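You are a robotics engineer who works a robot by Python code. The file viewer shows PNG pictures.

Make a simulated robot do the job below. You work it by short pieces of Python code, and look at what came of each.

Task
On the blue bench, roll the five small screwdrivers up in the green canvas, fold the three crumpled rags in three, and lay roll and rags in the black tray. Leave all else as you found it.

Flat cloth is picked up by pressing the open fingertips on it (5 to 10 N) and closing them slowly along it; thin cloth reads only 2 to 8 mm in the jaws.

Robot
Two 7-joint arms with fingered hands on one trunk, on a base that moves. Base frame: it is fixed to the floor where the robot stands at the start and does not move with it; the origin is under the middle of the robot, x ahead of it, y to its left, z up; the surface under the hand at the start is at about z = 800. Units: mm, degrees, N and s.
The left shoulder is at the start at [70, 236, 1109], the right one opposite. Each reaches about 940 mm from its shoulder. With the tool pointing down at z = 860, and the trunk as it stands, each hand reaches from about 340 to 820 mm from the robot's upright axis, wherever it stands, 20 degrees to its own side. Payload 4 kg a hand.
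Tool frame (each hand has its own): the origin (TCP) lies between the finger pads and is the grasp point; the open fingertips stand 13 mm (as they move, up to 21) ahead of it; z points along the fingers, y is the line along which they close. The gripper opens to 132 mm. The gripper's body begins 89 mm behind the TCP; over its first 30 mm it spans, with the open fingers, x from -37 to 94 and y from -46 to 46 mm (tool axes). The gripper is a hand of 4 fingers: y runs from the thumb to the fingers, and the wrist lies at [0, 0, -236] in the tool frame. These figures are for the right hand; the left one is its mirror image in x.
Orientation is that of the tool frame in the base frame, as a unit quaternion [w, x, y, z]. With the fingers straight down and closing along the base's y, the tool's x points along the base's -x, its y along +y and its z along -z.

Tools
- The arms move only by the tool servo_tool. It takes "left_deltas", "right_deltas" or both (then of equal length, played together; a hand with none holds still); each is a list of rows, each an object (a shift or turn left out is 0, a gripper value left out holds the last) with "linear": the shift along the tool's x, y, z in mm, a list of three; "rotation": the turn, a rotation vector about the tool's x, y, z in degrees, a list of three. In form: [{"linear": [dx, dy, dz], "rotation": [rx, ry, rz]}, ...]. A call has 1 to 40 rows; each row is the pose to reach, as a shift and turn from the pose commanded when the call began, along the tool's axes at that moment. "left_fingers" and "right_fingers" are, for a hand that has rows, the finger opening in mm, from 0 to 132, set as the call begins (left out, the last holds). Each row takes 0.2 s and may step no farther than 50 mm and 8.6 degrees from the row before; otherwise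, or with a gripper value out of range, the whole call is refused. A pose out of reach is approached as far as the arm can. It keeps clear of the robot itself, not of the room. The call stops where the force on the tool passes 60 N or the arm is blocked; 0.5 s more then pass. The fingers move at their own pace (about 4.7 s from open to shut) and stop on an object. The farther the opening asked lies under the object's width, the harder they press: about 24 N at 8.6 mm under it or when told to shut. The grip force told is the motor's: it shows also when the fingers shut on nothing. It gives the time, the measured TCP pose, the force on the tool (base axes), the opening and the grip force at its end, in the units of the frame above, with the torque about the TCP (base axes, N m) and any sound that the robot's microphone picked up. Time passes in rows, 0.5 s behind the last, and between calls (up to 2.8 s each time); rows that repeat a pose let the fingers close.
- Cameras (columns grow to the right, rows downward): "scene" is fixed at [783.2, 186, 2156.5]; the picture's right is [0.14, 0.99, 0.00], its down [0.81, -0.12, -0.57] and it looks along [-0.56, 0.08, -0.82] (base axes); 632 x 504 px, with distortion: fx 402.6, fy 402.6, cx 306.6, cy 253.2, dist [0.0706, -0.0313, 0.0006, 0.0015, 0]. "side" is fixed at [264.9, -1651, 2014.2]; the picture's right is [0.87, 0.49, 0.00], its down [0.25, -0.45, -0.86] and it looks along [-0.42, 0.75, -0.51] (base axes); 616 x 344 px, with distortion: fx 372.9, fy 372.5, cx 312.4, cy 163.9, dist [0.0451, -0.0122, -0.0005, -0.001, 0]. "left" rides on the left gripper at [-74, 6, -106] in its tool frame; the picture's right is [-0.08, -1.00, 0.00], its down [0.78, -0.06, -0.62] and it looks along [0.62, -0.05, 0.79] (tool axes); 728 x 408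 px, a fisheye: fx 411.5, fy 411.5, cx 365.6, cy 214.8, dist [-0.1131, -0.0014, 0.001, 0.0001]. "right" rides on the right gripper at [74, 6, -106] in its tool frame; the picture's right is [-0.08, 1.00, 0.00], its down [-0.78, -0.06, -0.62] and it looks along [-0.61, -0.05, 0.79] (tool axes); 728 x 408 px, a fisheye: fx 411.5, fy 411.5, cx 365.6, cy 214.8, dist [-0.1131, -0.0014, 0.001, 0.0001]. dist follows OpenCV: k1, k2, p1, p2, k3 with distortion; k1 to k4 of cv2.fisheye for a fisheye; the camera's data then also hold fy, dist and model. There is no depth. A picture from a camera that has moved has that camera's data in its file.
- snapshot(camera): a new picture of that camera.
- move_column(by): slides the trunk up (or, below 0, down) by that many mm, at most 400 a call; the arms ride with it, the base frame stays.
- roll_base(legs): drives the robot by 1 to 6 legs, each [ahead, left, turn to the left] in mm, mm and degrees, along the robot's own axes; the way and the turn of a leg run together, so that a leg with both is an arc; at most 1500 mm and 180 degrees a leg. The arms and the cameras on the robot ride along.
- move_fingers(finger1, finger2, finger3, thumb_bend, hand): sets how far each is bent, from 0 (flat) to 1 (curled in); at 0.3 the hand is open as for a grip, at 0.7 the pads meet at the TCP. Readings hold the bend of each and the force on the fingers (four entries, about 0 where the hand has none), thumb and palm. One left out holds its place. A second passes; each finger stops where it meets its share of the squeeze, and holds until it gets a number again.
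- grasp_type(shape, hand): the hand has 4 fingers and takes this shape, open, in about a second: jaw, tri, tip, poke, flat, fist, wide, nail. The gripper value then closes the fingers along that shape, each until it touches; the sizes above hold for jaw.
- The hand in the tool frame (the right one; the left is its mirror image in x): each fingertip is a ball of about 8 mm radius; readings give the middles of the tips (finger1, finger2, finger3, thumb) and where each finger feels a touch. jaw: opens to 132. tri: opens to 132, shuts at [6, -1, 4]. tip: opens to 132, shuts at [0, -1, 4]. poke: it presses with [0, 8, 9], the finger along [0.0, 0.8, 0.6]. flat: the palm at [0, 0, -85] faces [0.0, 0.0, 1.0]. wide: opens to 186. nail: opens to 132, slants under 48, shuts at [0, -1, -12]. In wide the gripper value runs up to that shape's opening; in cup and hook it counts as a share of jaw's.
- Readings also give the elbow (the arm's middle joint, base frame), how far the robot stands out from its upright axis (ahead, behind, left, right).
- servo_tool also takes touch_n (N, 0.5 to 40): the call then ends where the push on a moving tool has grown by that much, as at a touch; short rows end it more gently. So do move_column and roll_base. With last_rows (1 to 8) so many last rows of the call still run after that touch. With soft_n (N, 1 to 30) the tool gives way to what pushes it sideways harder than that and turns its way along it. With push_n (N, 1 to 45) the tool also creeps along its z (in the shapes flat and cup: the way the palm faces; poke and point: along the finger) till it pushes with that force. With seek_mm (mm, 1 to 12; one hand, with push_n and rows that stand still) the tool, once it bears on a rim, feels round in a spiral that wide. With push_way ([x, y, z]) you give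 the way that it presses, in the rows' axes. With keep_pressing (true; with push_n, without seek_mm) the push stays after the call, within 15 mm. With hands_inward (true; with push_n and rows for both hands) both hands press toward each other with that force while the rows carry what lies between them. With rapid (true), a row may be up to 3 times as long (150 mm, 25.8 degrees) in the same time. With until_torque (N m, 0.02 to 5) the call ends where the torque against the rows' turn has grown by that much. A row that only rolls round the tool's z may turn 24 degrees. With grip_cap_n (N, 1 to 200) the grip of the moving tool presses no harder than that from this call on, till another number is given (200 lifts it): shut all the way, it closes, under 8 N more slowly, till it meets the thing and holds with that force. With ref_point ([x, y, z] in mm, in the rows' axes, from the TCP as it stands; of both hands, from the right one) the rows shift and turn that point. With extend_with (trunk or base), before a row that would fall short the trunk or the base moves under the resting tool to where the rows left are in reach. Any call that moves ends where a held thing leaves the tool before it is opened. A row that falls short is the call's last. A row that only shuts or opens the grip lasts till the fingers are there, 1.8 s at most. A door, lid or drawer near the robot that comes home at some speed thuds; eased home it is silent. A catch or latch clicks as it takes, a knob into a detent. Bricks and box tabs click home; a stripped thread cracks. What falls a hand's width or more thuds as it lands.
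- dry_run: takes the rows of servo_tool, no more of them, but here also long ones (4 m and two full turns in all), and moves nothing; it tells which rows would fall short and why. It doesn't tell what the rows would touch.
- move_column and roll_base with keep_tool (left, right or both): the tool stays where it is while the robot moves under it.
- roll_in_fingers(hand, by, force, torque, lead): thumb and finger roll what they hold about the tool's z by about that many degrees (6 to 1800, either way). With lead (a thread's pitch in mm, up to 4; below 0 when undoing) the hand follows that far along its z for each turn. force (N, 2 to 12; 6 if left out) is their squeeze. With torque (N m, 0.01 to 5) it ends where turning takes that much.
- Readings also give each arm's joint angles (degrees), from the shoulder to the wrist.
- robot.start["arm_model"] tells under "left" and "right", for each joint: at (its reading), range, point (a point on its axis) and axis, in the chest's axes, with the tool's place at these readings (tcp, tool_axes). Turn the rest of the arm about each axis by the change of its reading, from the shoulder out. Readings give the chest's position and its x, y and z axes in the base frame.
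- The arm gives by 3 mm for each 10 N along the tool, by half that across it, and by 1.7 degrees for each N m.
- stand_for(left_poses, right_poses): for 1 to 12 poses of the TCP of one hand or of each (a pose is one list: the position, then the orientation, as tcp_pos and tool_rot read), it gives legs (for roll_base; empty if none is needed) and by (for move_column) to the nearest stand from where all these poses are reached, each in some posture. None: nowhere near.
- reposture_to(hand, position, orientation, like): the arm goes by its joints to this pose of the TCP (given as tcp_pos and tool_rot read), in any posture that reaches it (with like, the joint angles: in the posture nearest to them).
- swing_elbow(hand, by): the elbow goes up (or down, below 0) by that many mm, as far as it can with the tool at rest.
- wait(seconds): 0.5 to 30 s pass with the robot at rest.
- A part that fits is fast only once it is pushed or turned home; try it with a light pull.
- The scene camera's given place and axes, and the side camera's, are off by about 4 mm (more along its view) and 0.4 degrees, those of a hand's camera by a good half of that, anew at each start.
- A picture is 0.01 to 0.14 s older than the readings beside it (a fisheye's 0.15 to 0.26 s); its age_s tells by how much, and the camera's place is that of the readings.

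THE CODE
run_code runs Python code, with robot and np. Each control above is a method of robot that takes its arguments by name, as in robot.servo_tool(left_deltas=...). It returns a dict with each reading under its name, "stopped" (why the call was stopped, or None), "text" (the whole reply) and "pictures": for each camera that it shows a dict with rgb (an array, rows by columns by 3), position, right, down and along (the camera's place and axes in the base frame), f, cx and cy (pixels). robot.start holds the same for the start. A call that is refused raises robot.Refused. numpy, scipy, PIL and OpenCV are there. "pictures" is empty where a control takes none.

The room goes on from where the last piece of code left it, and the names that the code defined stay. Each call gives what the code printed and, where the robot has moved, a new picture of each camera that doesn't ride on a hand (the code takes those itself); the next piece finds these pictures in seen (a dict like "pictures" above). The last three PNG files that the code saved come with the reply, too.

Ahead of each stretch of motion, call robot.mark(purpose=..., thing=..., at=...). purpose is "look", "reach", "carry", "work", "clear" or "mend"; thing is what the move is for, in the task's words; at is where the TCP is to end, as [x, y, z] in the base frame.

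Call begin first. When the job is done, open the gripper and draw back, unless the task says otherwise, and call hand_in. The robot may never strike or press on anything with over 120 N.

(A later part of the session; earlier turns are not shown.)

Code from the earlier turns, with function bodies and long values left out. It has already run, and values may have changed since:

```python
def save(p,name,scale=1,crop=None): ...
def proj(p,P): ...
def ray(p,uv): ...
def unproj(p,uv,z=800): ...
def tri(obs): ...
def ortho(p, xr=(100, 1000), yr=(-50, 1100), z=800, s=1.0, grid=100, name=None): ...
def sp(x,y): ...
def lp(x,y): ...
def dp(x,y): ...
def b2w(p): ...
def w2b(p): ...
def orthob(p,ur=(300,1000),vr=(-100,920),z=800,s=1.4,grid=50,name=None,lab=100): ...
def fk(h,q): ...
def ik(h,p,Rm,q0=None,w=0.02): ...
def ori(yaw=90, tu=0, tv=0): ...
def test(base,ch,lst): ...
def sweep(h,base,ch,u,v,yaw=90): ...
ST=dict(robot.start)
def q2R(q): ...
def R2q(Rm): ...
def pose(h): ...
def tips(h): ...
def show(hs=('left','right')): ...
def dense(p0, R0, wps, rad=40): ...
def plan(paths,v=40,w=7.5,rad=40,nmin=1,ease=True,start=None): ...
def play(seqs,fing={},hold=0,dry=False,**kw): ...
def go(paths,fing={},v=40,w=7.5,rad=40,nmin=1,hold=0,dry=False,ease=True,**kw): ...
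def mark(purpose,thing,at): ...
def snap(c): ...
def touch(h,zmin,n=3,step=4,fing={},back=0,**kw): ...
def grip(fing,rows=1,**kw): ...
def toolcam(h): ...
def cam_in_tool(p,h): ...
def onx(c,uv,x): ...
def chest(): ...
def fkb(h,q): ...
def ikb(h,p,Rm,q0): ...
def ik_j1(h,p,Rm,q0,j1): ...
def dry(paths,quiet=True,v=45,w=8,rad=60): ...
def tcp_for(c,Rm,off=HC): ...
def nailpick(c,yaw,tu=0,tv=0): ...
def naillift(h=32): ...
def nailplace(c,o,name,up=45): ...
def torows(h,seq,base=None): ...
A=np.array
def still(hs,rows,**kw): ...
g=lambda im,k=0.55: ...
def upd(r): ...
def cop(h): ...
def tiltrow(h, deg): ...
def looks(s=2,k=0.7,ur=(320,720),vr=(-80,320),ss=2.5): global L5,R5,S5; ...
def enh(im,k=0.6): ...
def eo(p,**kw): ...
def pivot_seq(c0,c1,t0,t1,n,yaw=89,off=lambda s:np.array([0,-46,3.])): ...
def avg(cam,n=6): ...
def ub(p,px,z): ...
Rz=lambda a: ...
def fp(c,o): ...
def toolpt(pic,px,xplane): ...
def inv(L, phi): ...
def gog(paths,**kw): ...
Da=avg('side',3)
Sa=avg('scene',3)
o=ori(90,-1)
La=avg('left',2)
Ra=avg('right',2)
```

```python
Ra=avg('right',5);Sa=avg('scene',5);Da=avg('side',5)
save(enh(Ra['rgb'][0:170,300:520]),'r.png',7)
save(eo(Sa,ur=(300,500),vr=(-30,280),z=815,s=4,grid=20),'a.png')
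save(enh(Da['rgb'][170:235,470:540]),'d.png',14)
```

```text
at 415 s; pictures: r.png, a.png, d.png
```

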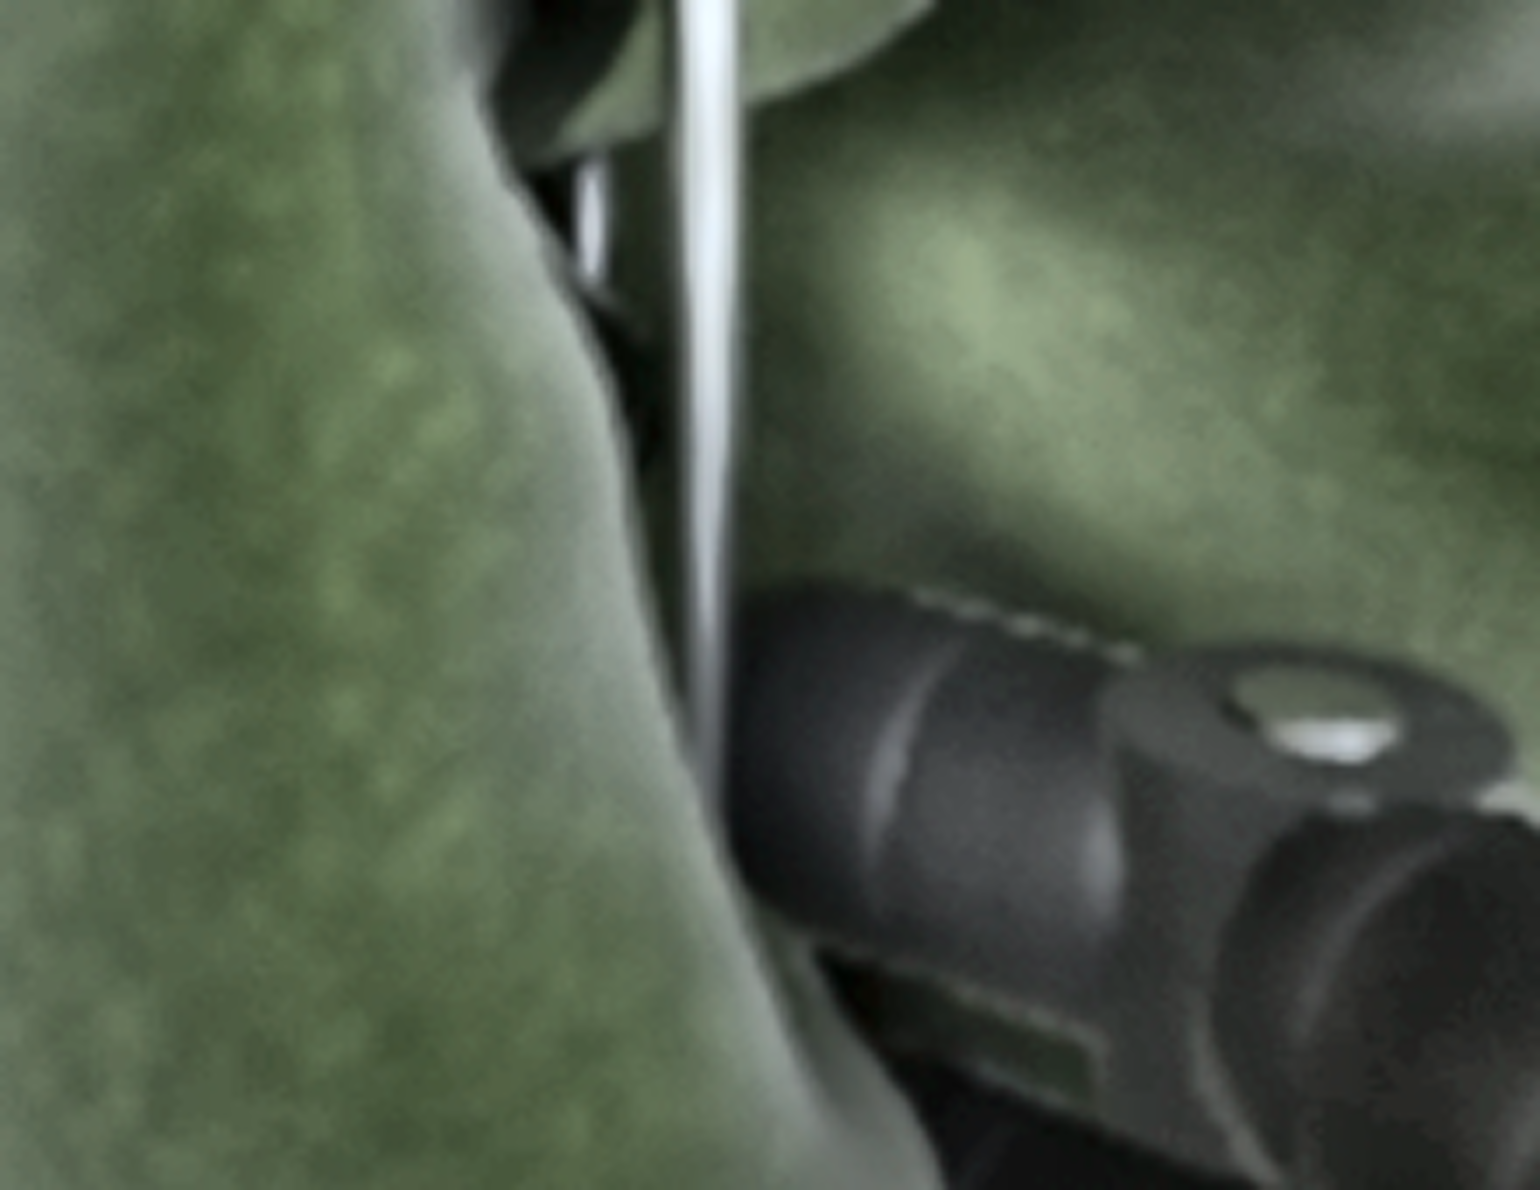

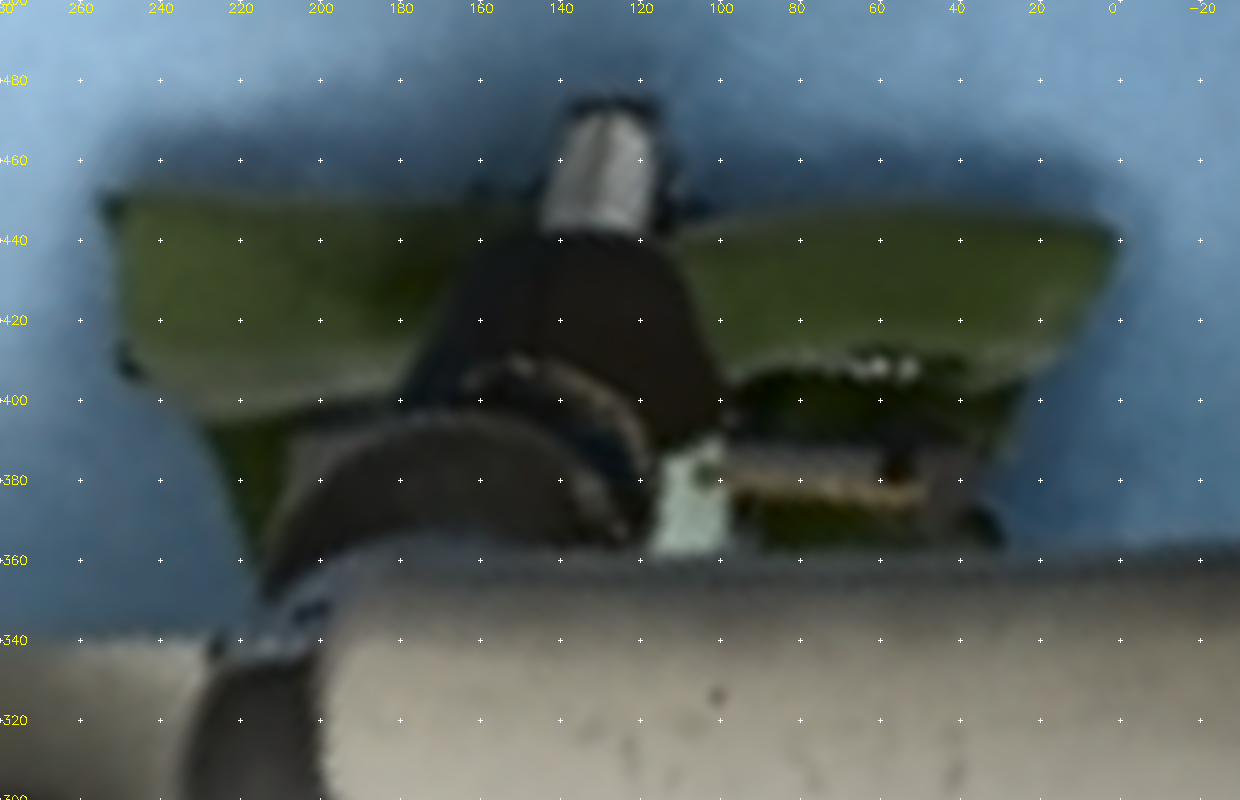

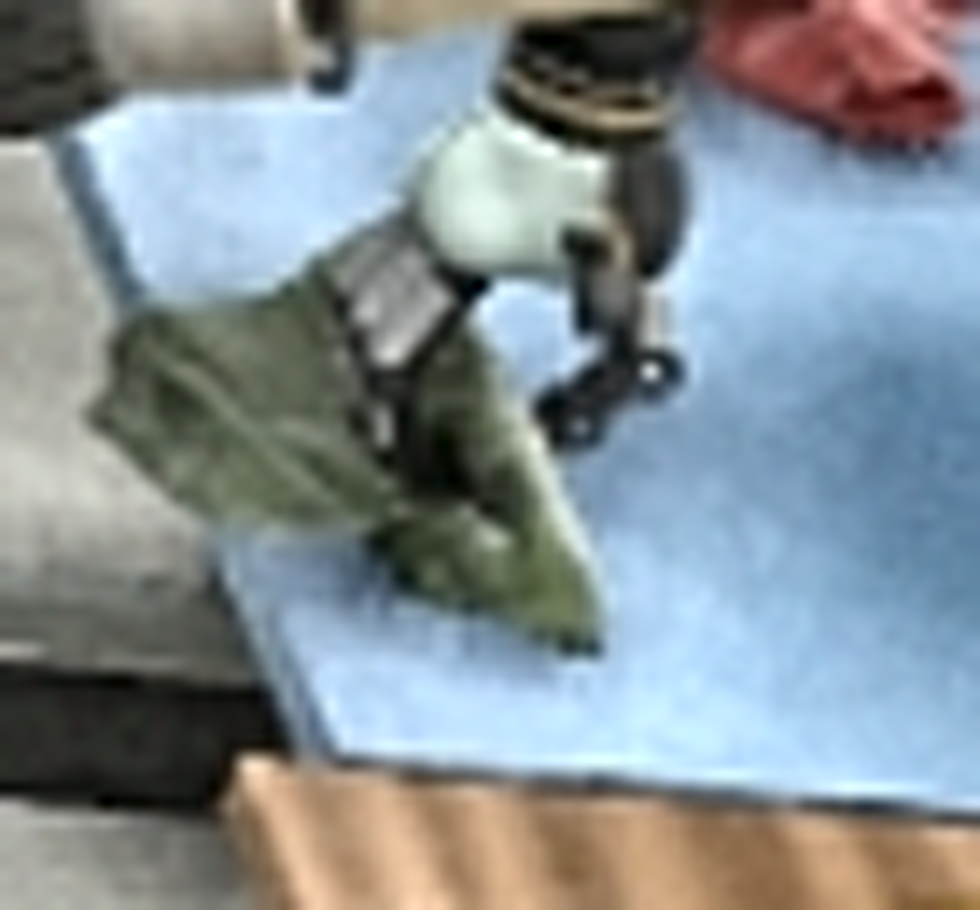

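```python
mark('mend','green canvas roll',[472,124,819])
o=ori(90,-1)
r=gog({'right':[(A([430,124,819]),o),(A([472,124,819]),o)]},fing={'right':30},v=7,rad=3)
show(['right'])
La=avg('left',2);Ra=avg('right',2);Sa=avg('scene',3);Da=avg('side',3)
save(np.vstack([enh(La['rgb']),enh(Ra['rgb'])]),'lr.png',2)
save(eo(Sa,ur=(320,540),vr=(-30,280),z=810,s=4,grid=20),'a.png')
save(enh(Da['rgb'][170:235,475:545]),'d.png',14)
```

```text
t 417.3 stopped: None
right [471.5 124.5 818.1] z [-0.02 -0.   -1.  ] y [-1.    0.    0.02] F [-2.1  0.6  2.6] w 25.1 gf 0.2 ff [0.4, 0.1, 0.1, 0.0, 1.0, 0.0] q [108, 10, -113, 113, -65, 10, 11]
at 417 s; pictures: scene, side, lr.png, a.png, d.png
```

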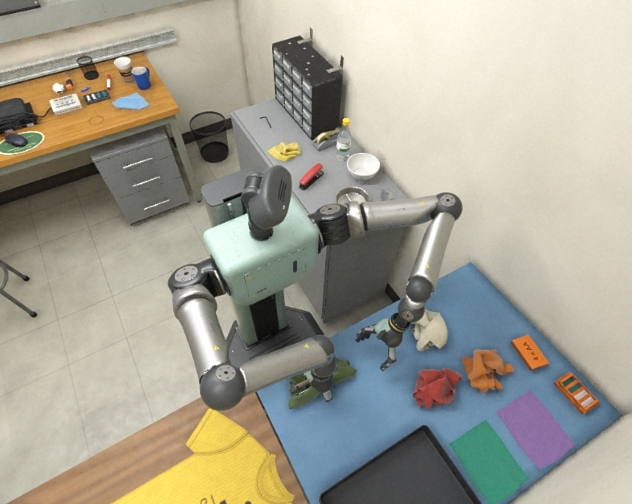

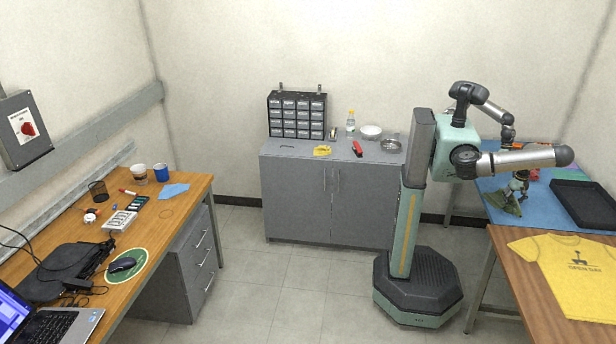

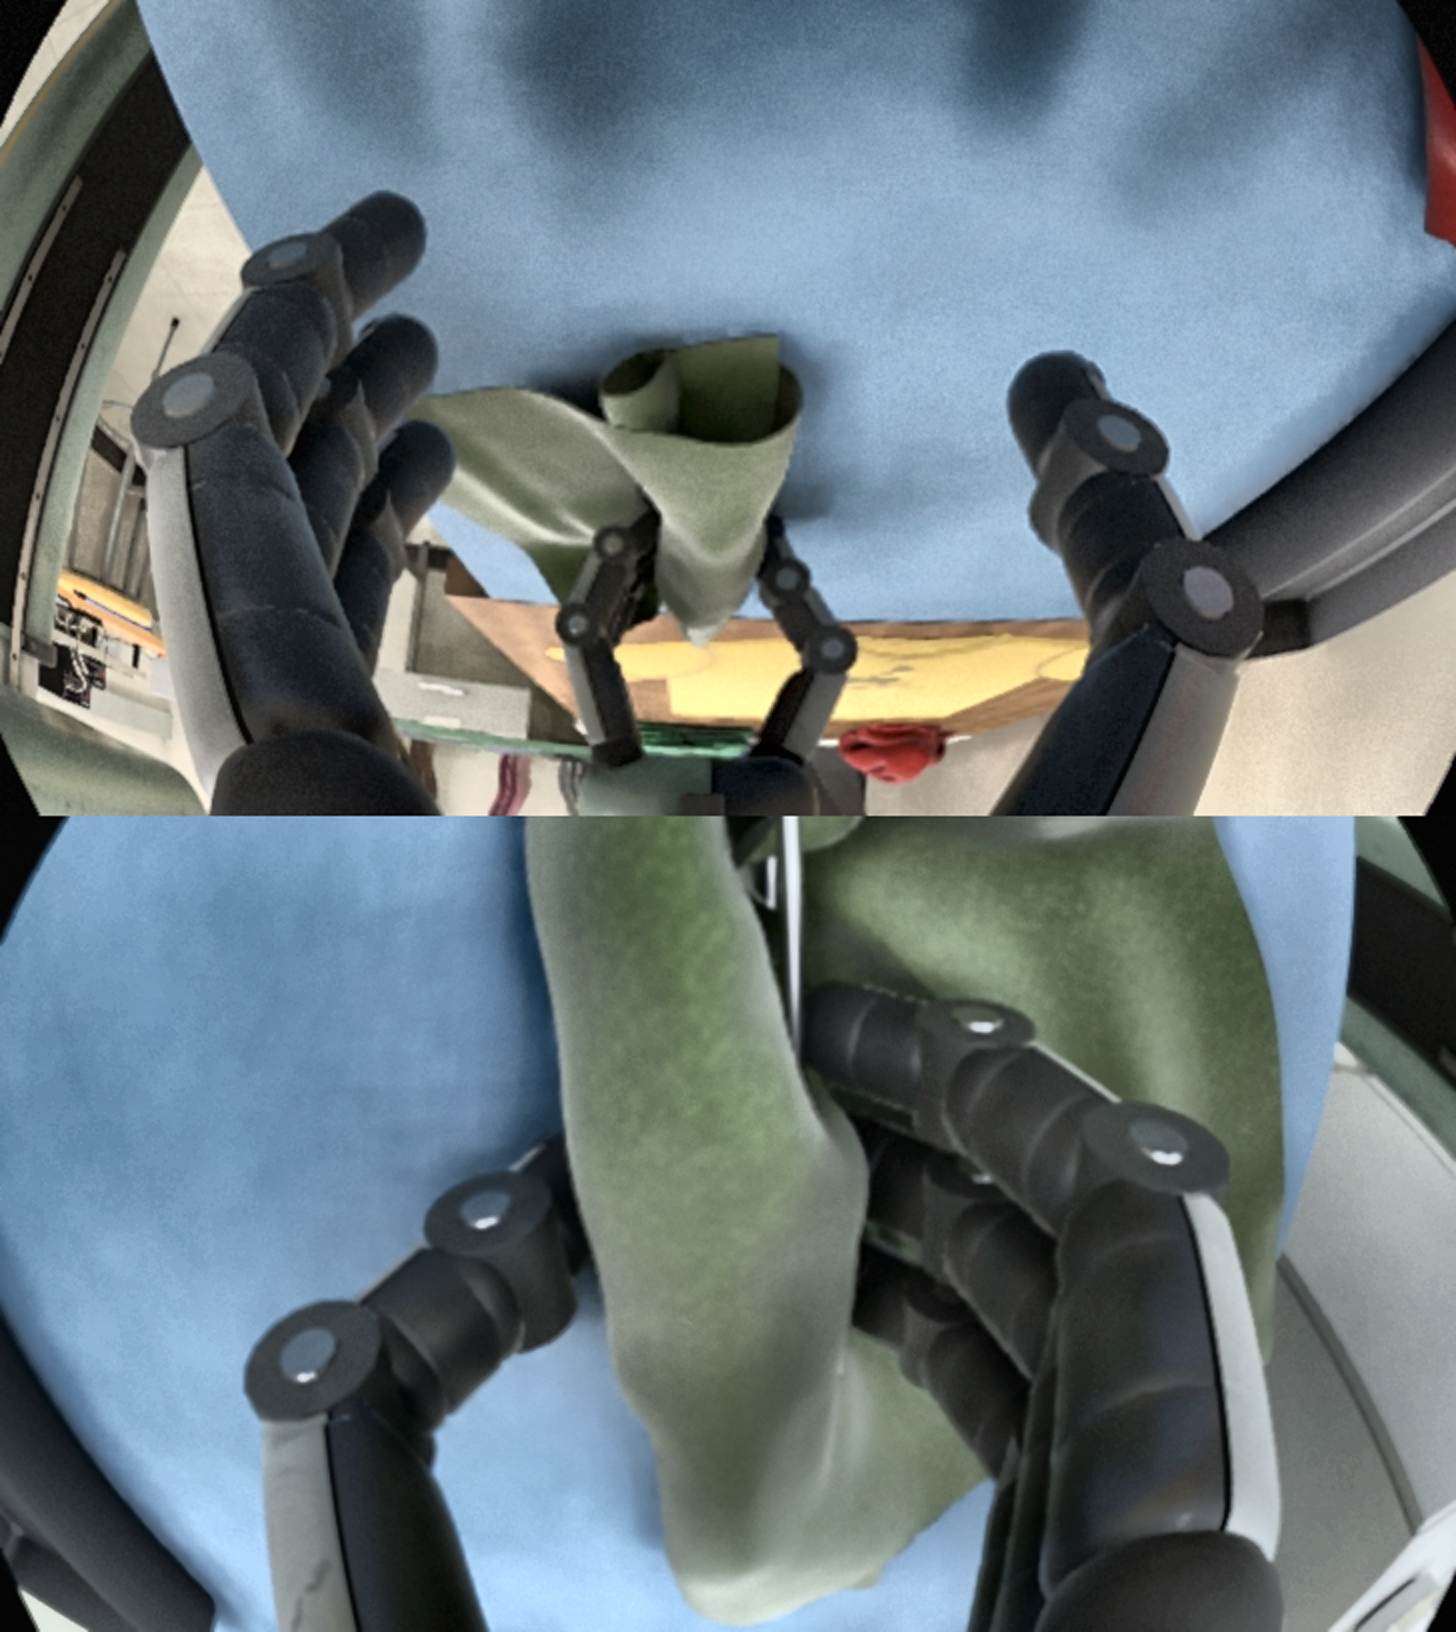

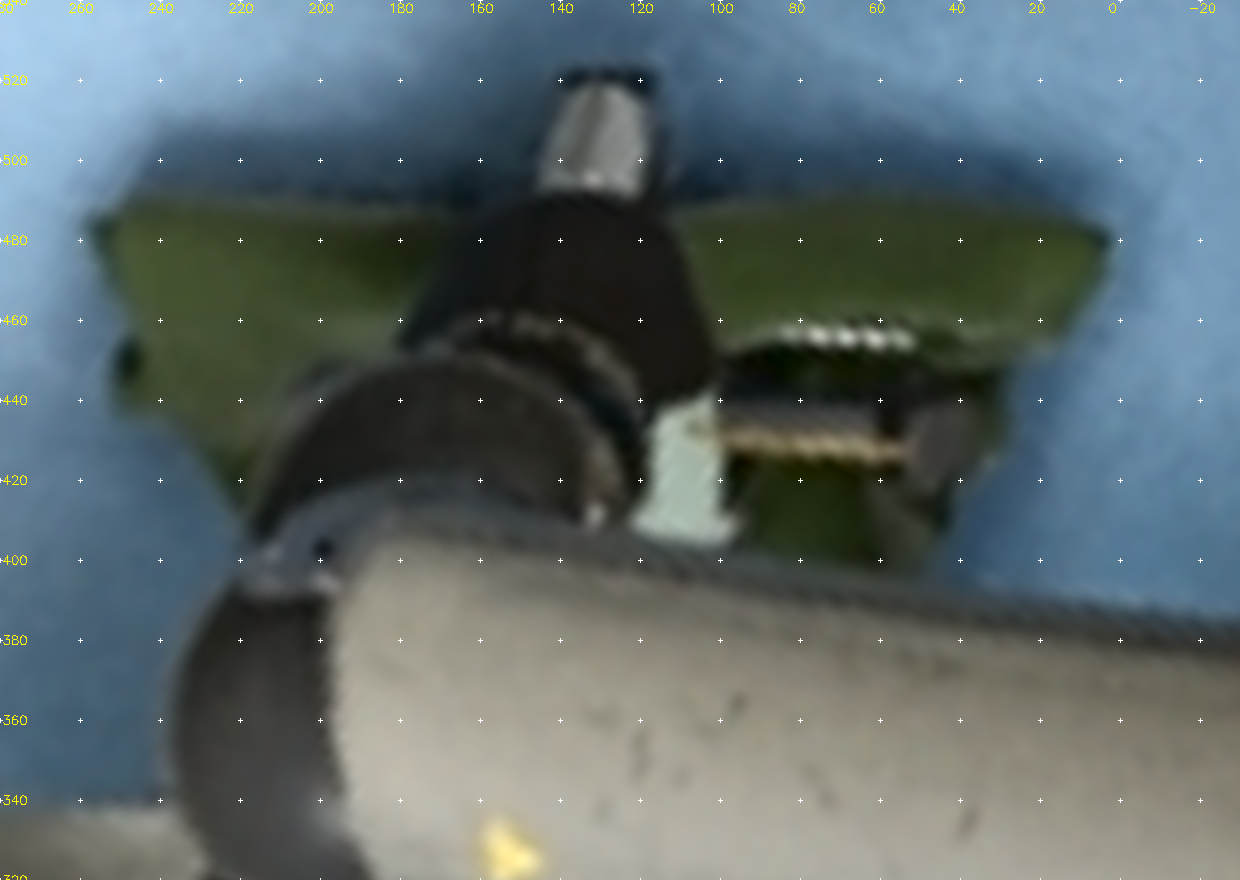

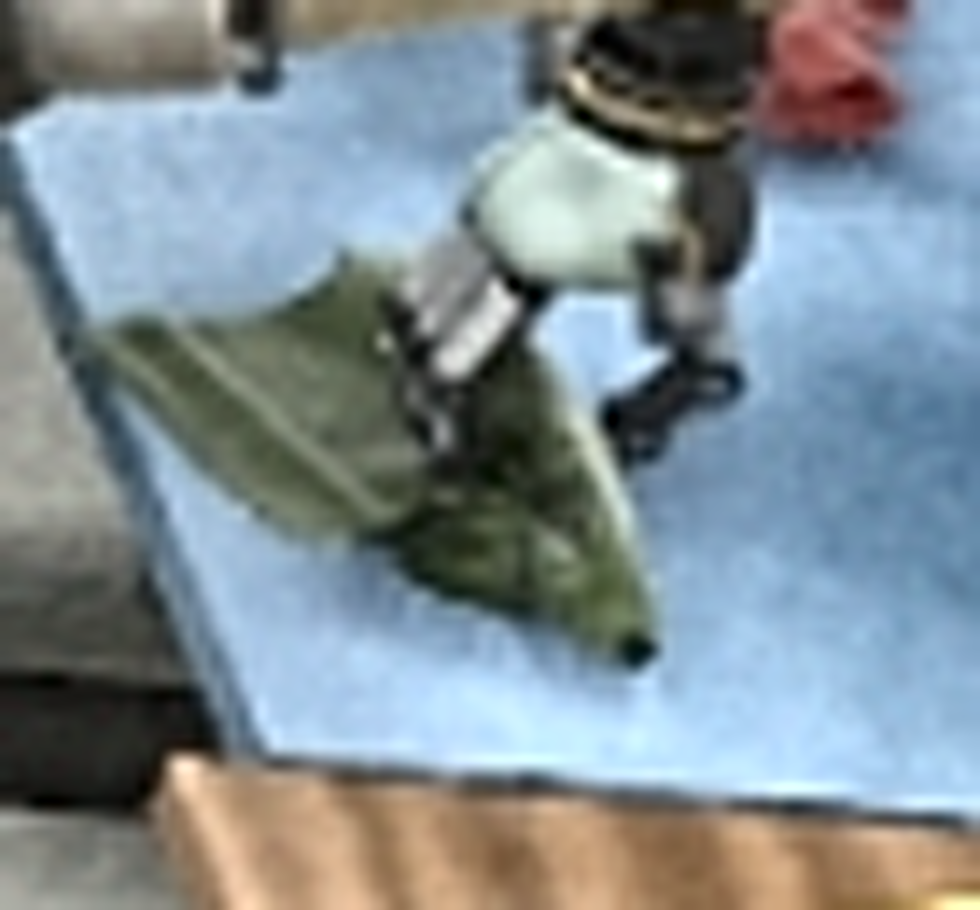

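```python
mark('mend','green canvas roll',[440,60,875])
r=grip({'right':64},rows=1)
r=gog({'right':[(A([471,124,850]),ori(90,0)),(A([440,50,880]),ori(90,0,10))]},fing={'right':64},v=14,rad=15)
show(['right'])
La=avg('left',2);Ra=avg('right',3);Sa=avg('scene',3);Da=avg('side',3)
save(np.vstack([enh(La['rgb']),enh(Ra['rgb'])]),'lr.png',2)
save(eo(Sa,ur=(320,540),vr=(-30,280),z=810,s=4,grid=20),'a.png')
save(eo(Ra,ur=(320,540),vr=(-30,280),z=810,s=4,grid=20),'b.png')
```

```text
t 421.1 stopped: None
right [440.6  49.7 880.2] z [-0.    0.18 -0.98] y [-1. -0.  0.] F [ 0.2 -0.2  0.2] w 63.8 gf 0.2 ff [0.1, 0.0, 0.0, 0.1, 0.0, 0.0] q [115, 35, -110, 133, -62, 10, 8]
at 421 s; pictures: scene, side, lr.png, a.png, b.png
```

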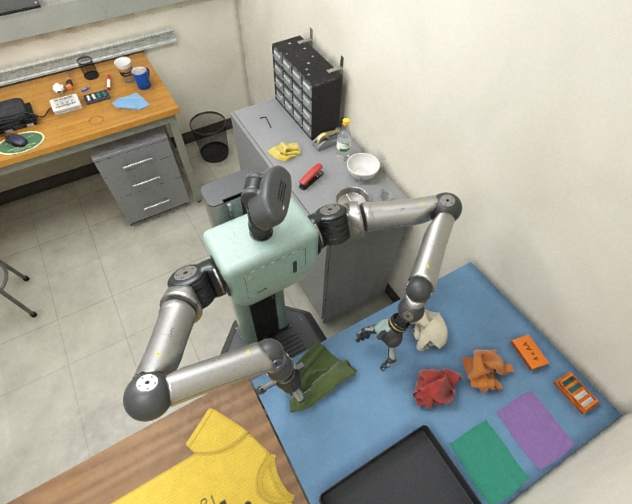

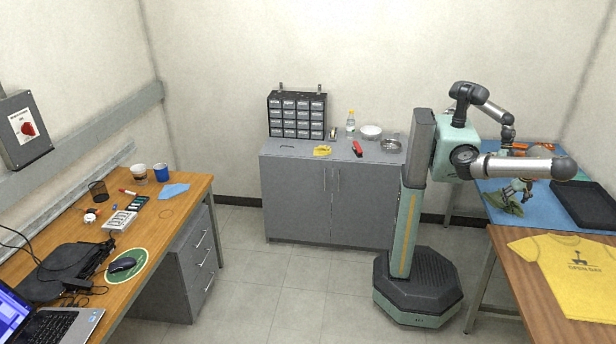

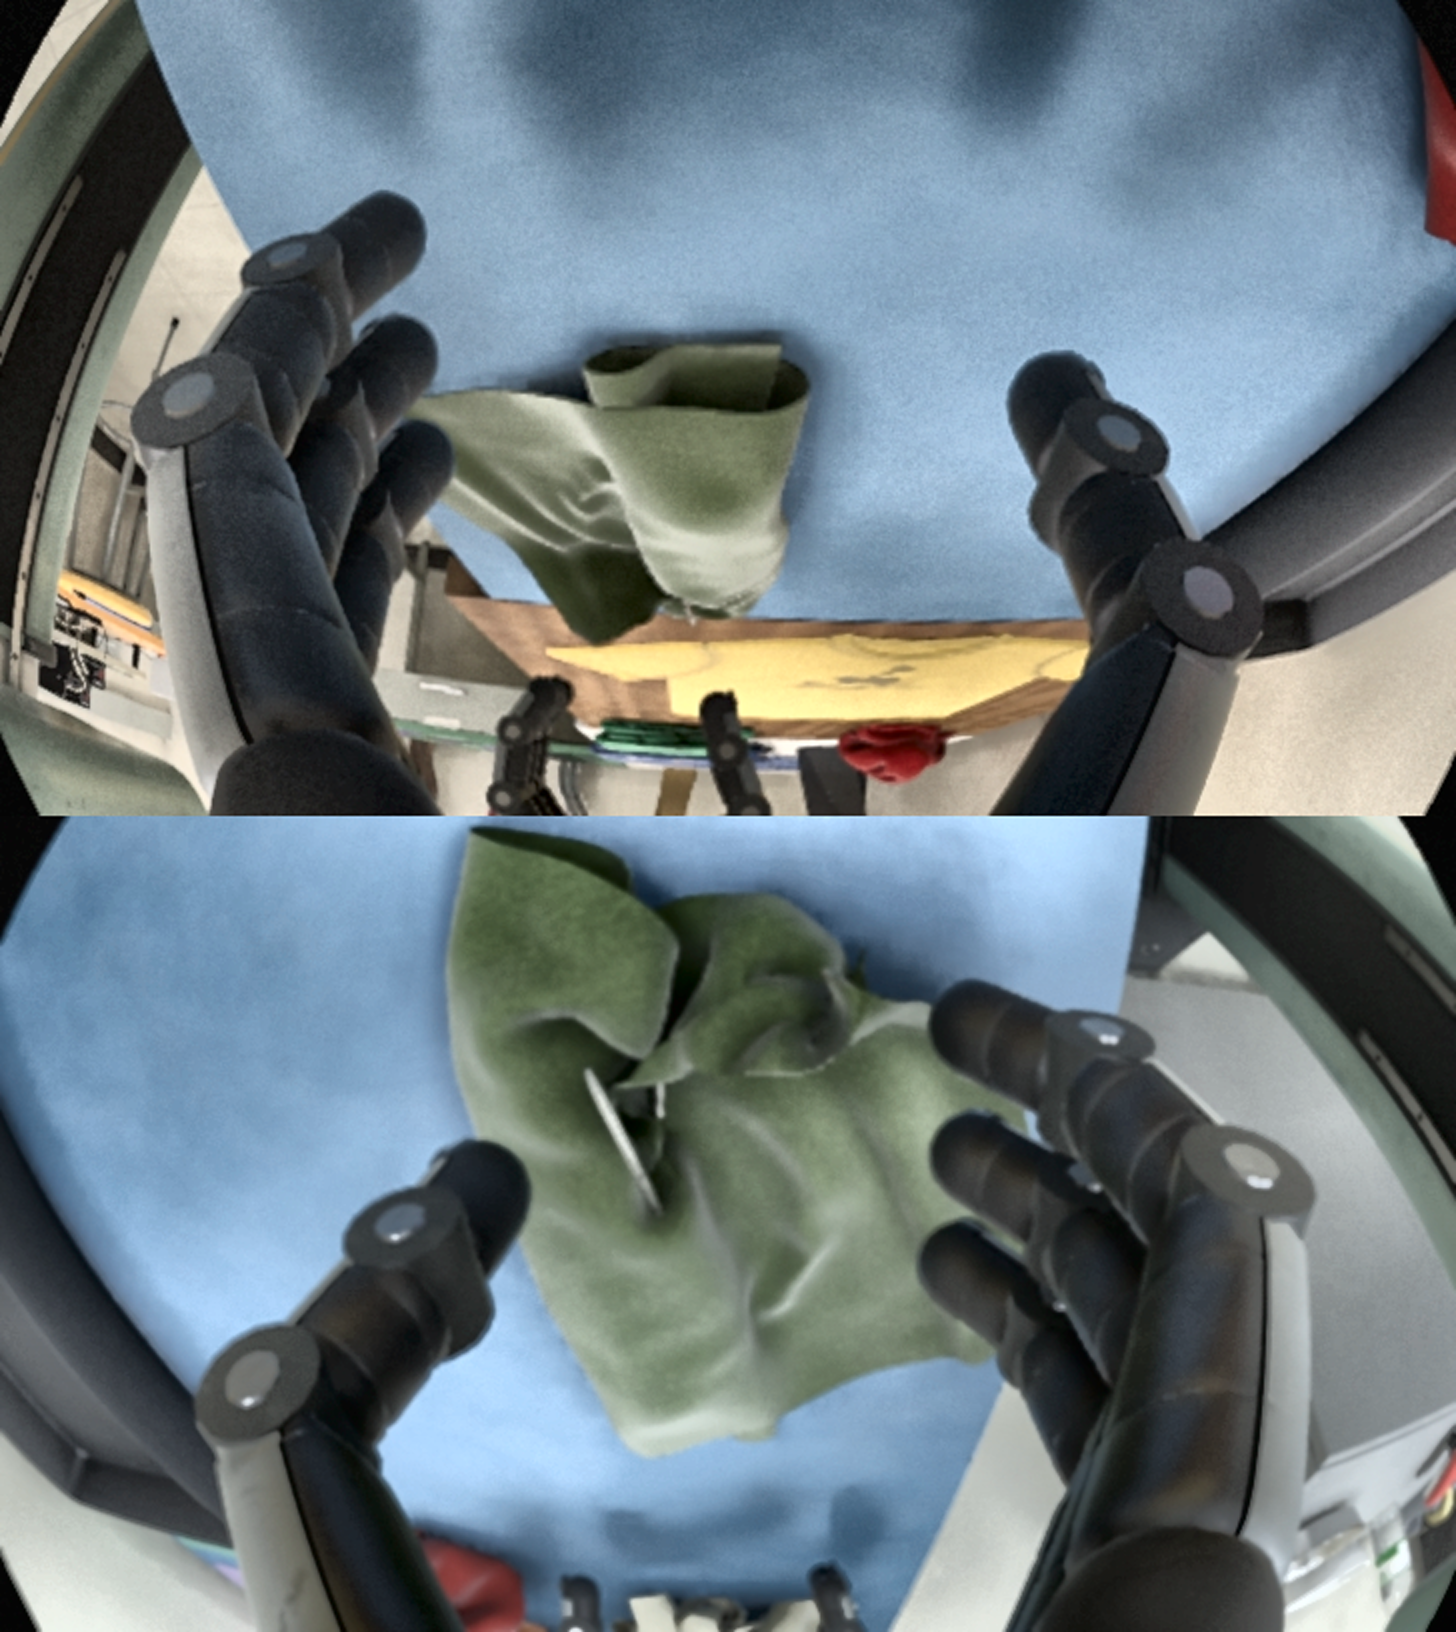

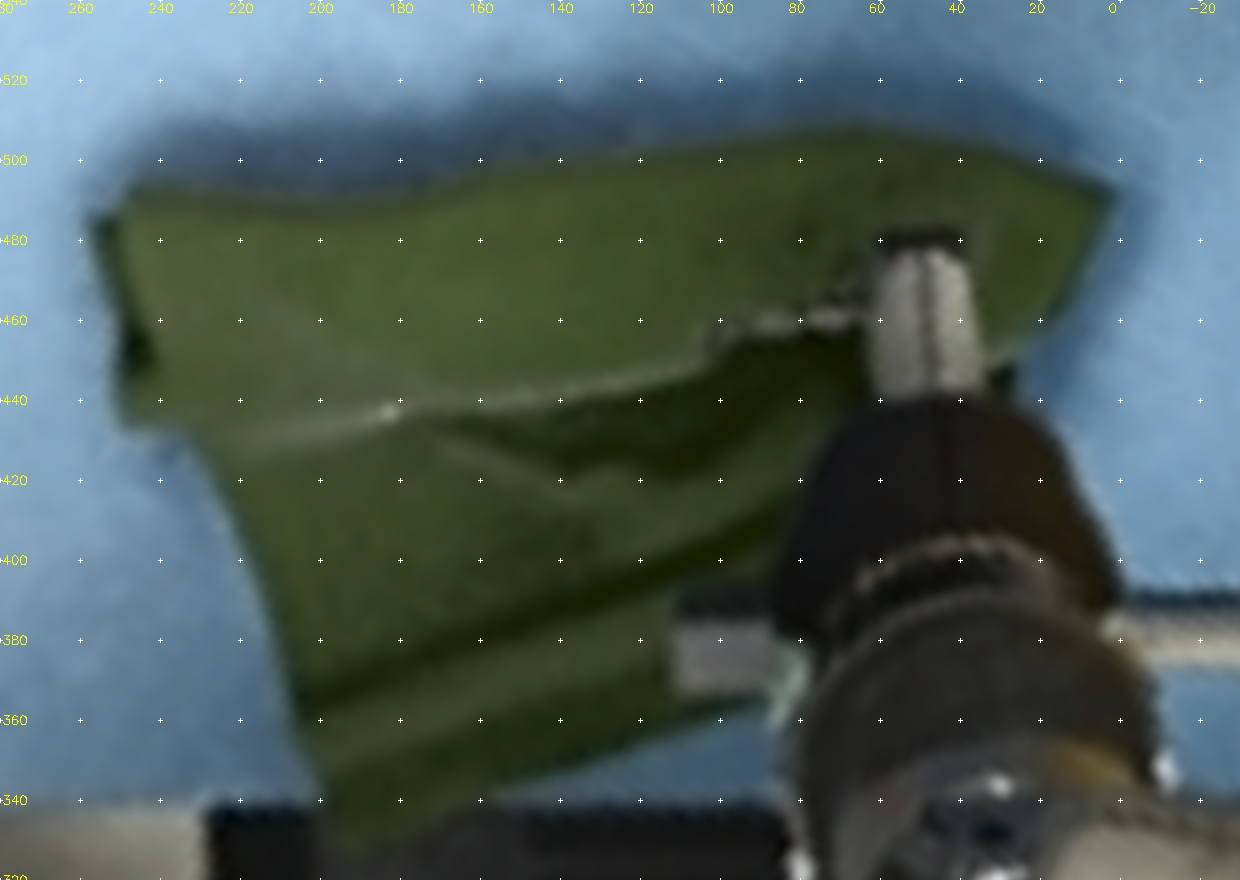

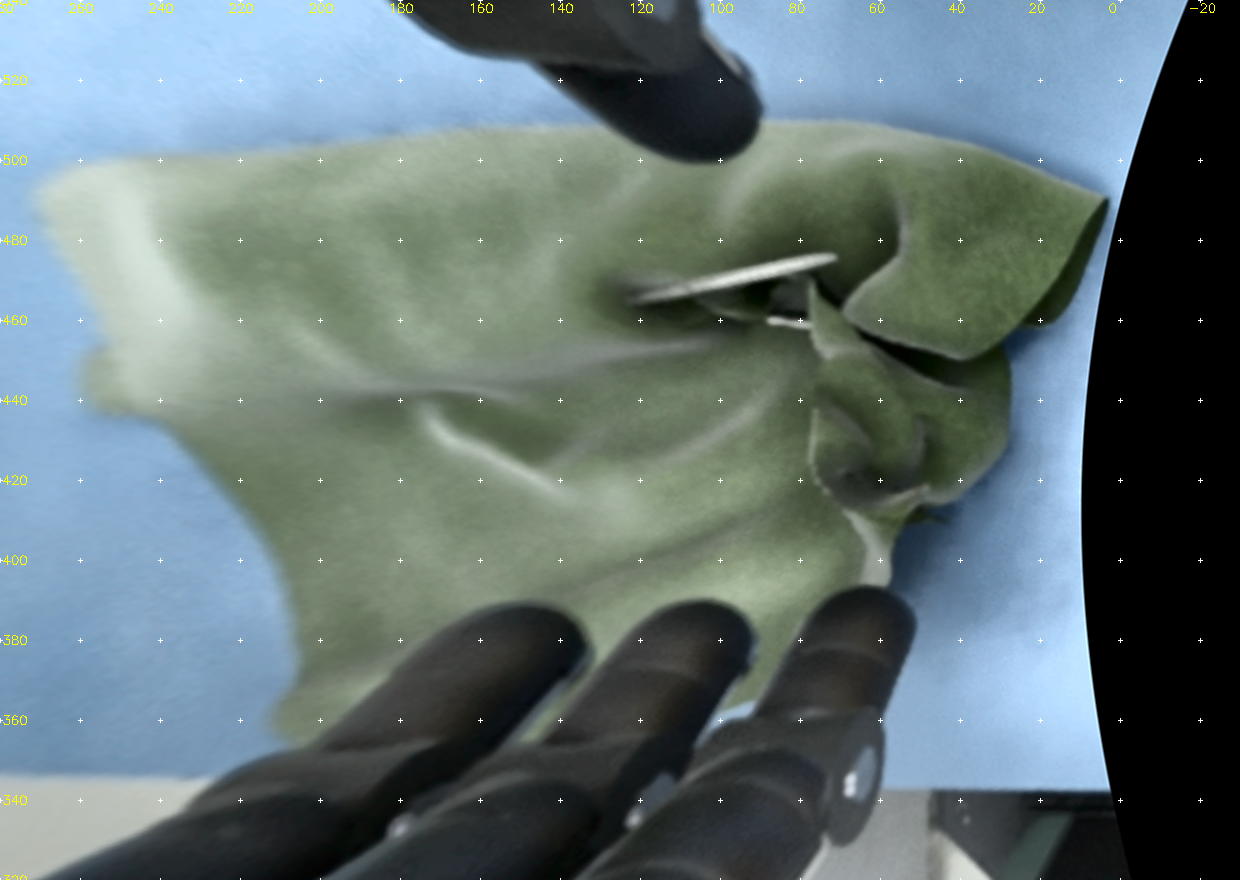

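```python
mark('mend','green canvas',[372,168,817])
o=ori(108,0,0)
r=gog({'left':[(A([410,240,868]),ori(100,0,-12)),(A([374,170,850]),o)]},fing={'left':42},v=20,rad=30)
show(['left'])
La=avg('left',3)
save(enh(La['rgb']),'l.png',2)
save(eo(La,ur=(300,520),vr=(20,280),z=803,s=4,grid=20),'b.png')
print(tips('left'))
```

```text
t 423.9 stopped: None
left [373.9 169.  849.9] z [ 0.  0. -1.] y [-0.95 -0.31 -0.  ] F [-0.2  0.7  0.5] w 41.4 gf 0.1 ff [0.0, 0.1, 0.0, 0.0, 0.0, 0.1] q [114, 13, -109, 135, -65, 7, 48]
[[339.31861123 182.70788911 845.06941404]
 [346.01345385 159.86104664 844.46868809]
 [353.16902316 138.5269827  843.77187854]
 [402.00734887 178.1214065  845.63186386]]
at 424 s; pictures: scene, side, l.png, b.png
```

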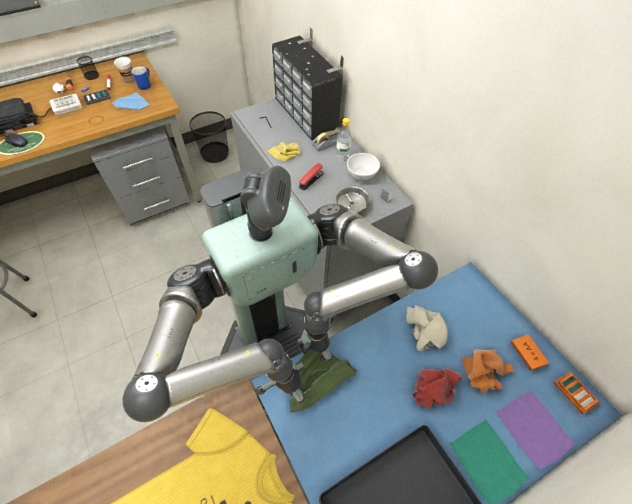

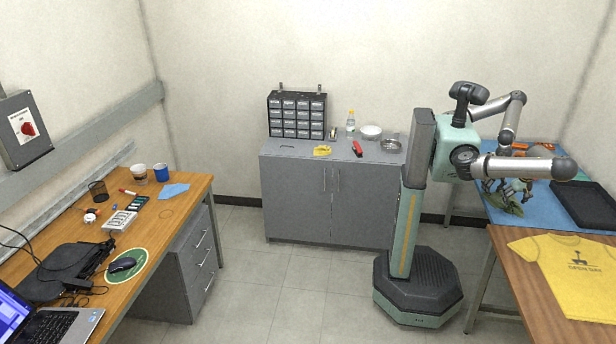

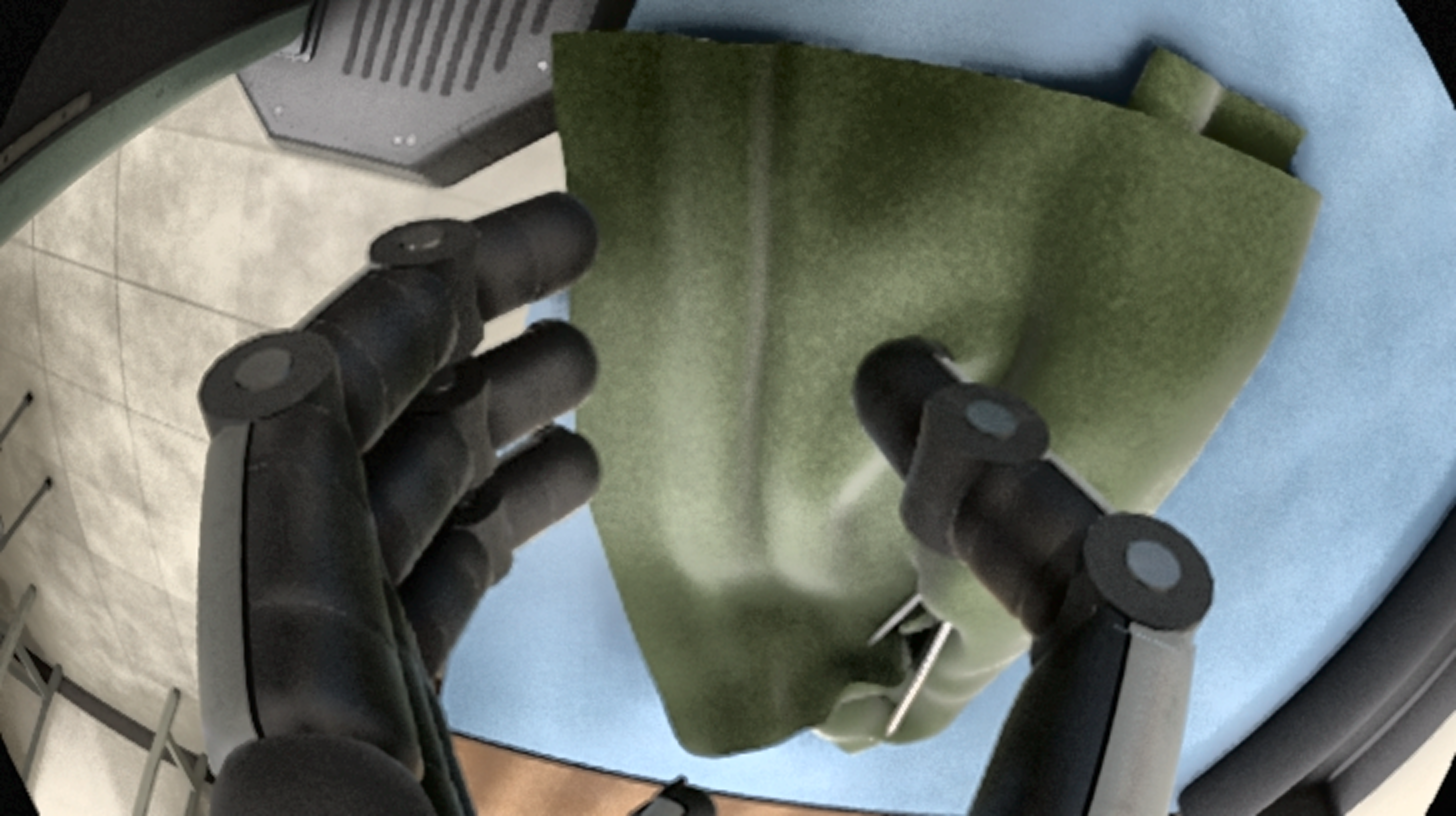

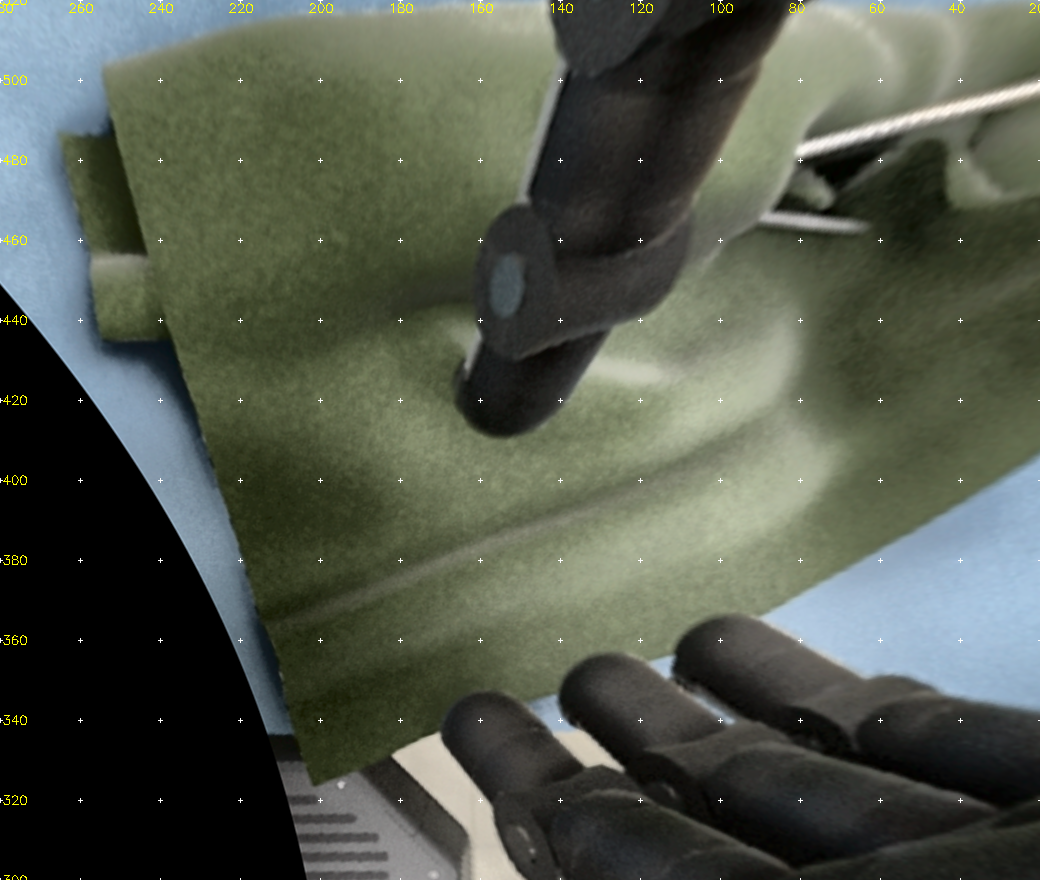

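```python
def pleat(h,n=8,cap=18):
    still([h],4,push_n=n+0.5)
    print('cop',cop(h)[2], 'F',ST[h+'_force'])
    grip({h:0},rows=3,push_n=n-0.5,grip_cap_n=cap)
    show([h])
r=gog({'left':[(A([375,171,818]),o)]},fing={'left':42},v=9)
pleat('left')
La=avg('left',2)
save(enh(La['rgb']),'l.png',2)
```

```text
cop [ -2. -11.] F [-0.9, 1.1, 8.6]
t 432.1 stopped: None
left [375.8 171.  813.3] z [-0. -0. -1.] y [-0.95 -0.31  0.  ] F [2.6 1.7 7.8] w 0.0 gf 18.1 ff [0.0, 0.0, 0.0, 0.0, 0.0, 0.0] q [109, 12, -112, 133, -64, 1, 46]
at 432 s; pictures: scene, side, l.png
```

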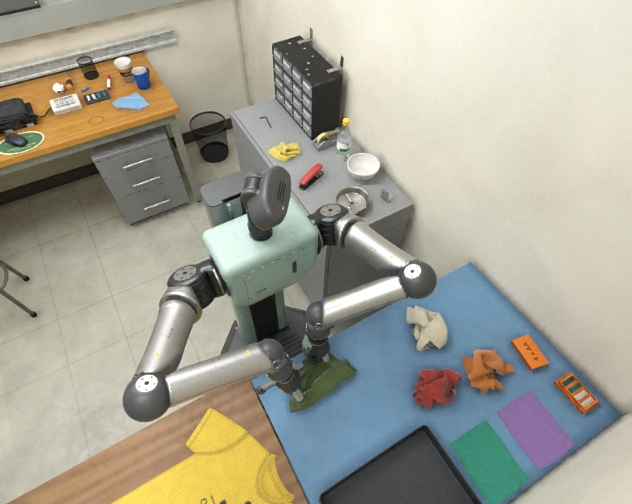

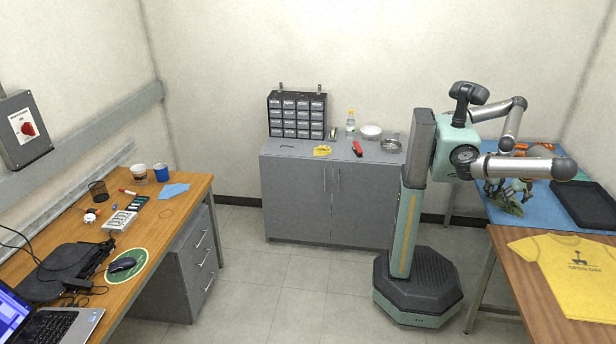

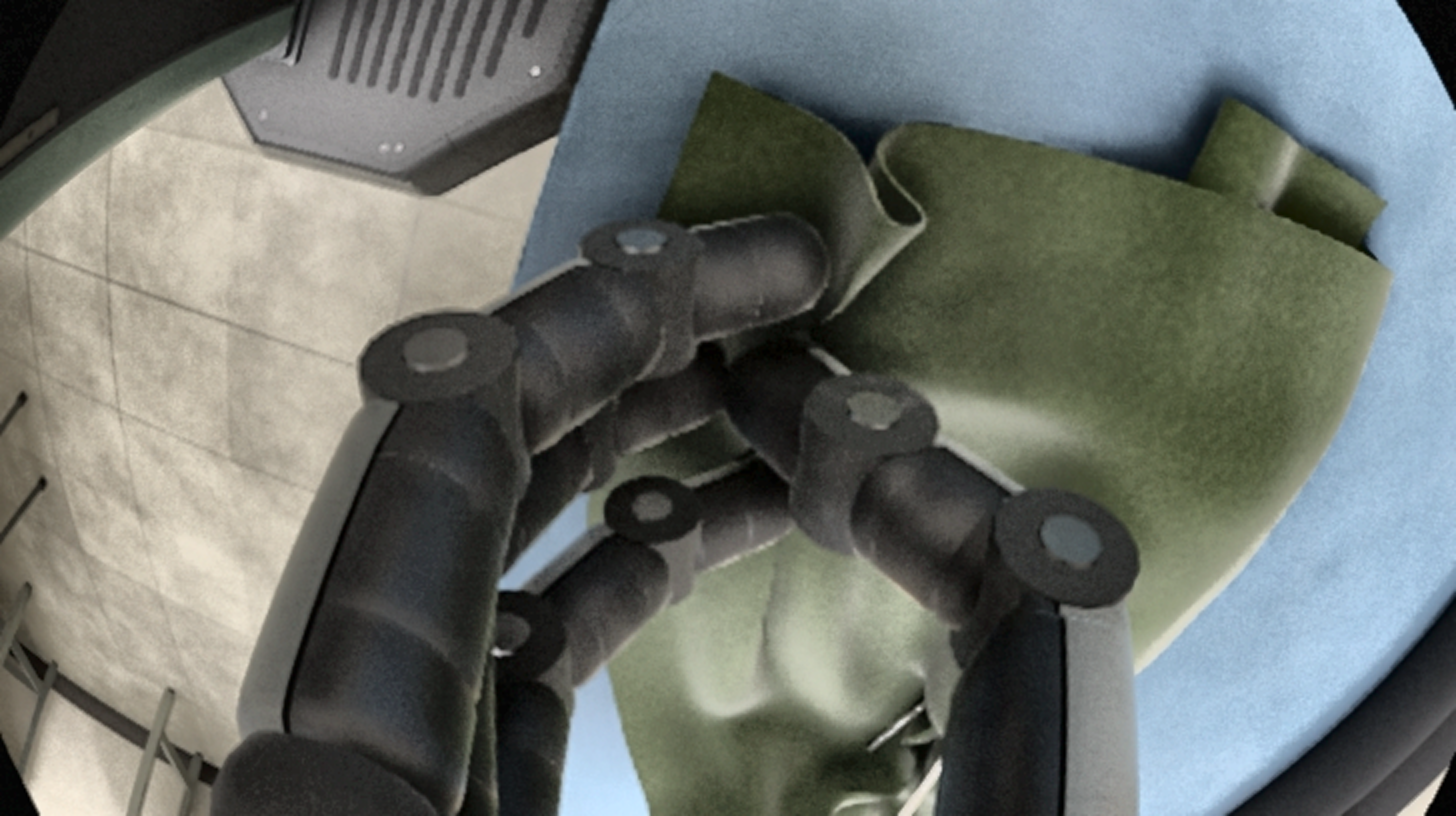

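```python
mark('mend','green canvas',[470,200,950])
r=gog({'left':[(A([380,172,835]),o),(A([392,176,862]),o)]},fing={'left':0},v=8,rad=10)
show(['left'])
La=avg('left',2);Ra=avg('right',2)
save(np.vstack([enh(La['rgb']),enh(Ra['rgb'])]),'lr.png',2)
```

```text
t 434.4 stopped: None
left [391.3 175.8 859.8] z [ 0.  0. -1.] y [-0.95 -0.31 -0.  ] F [-0.2  0.8  0.3] w 0.0 gf 18.4 ff [0.0, 0.0, 0.0, 0.1, 0.0, 0.0] q [114, 16, -108, 134, -66, 9, 44]
at 435 s; pictures: scene, side, lr.png
```

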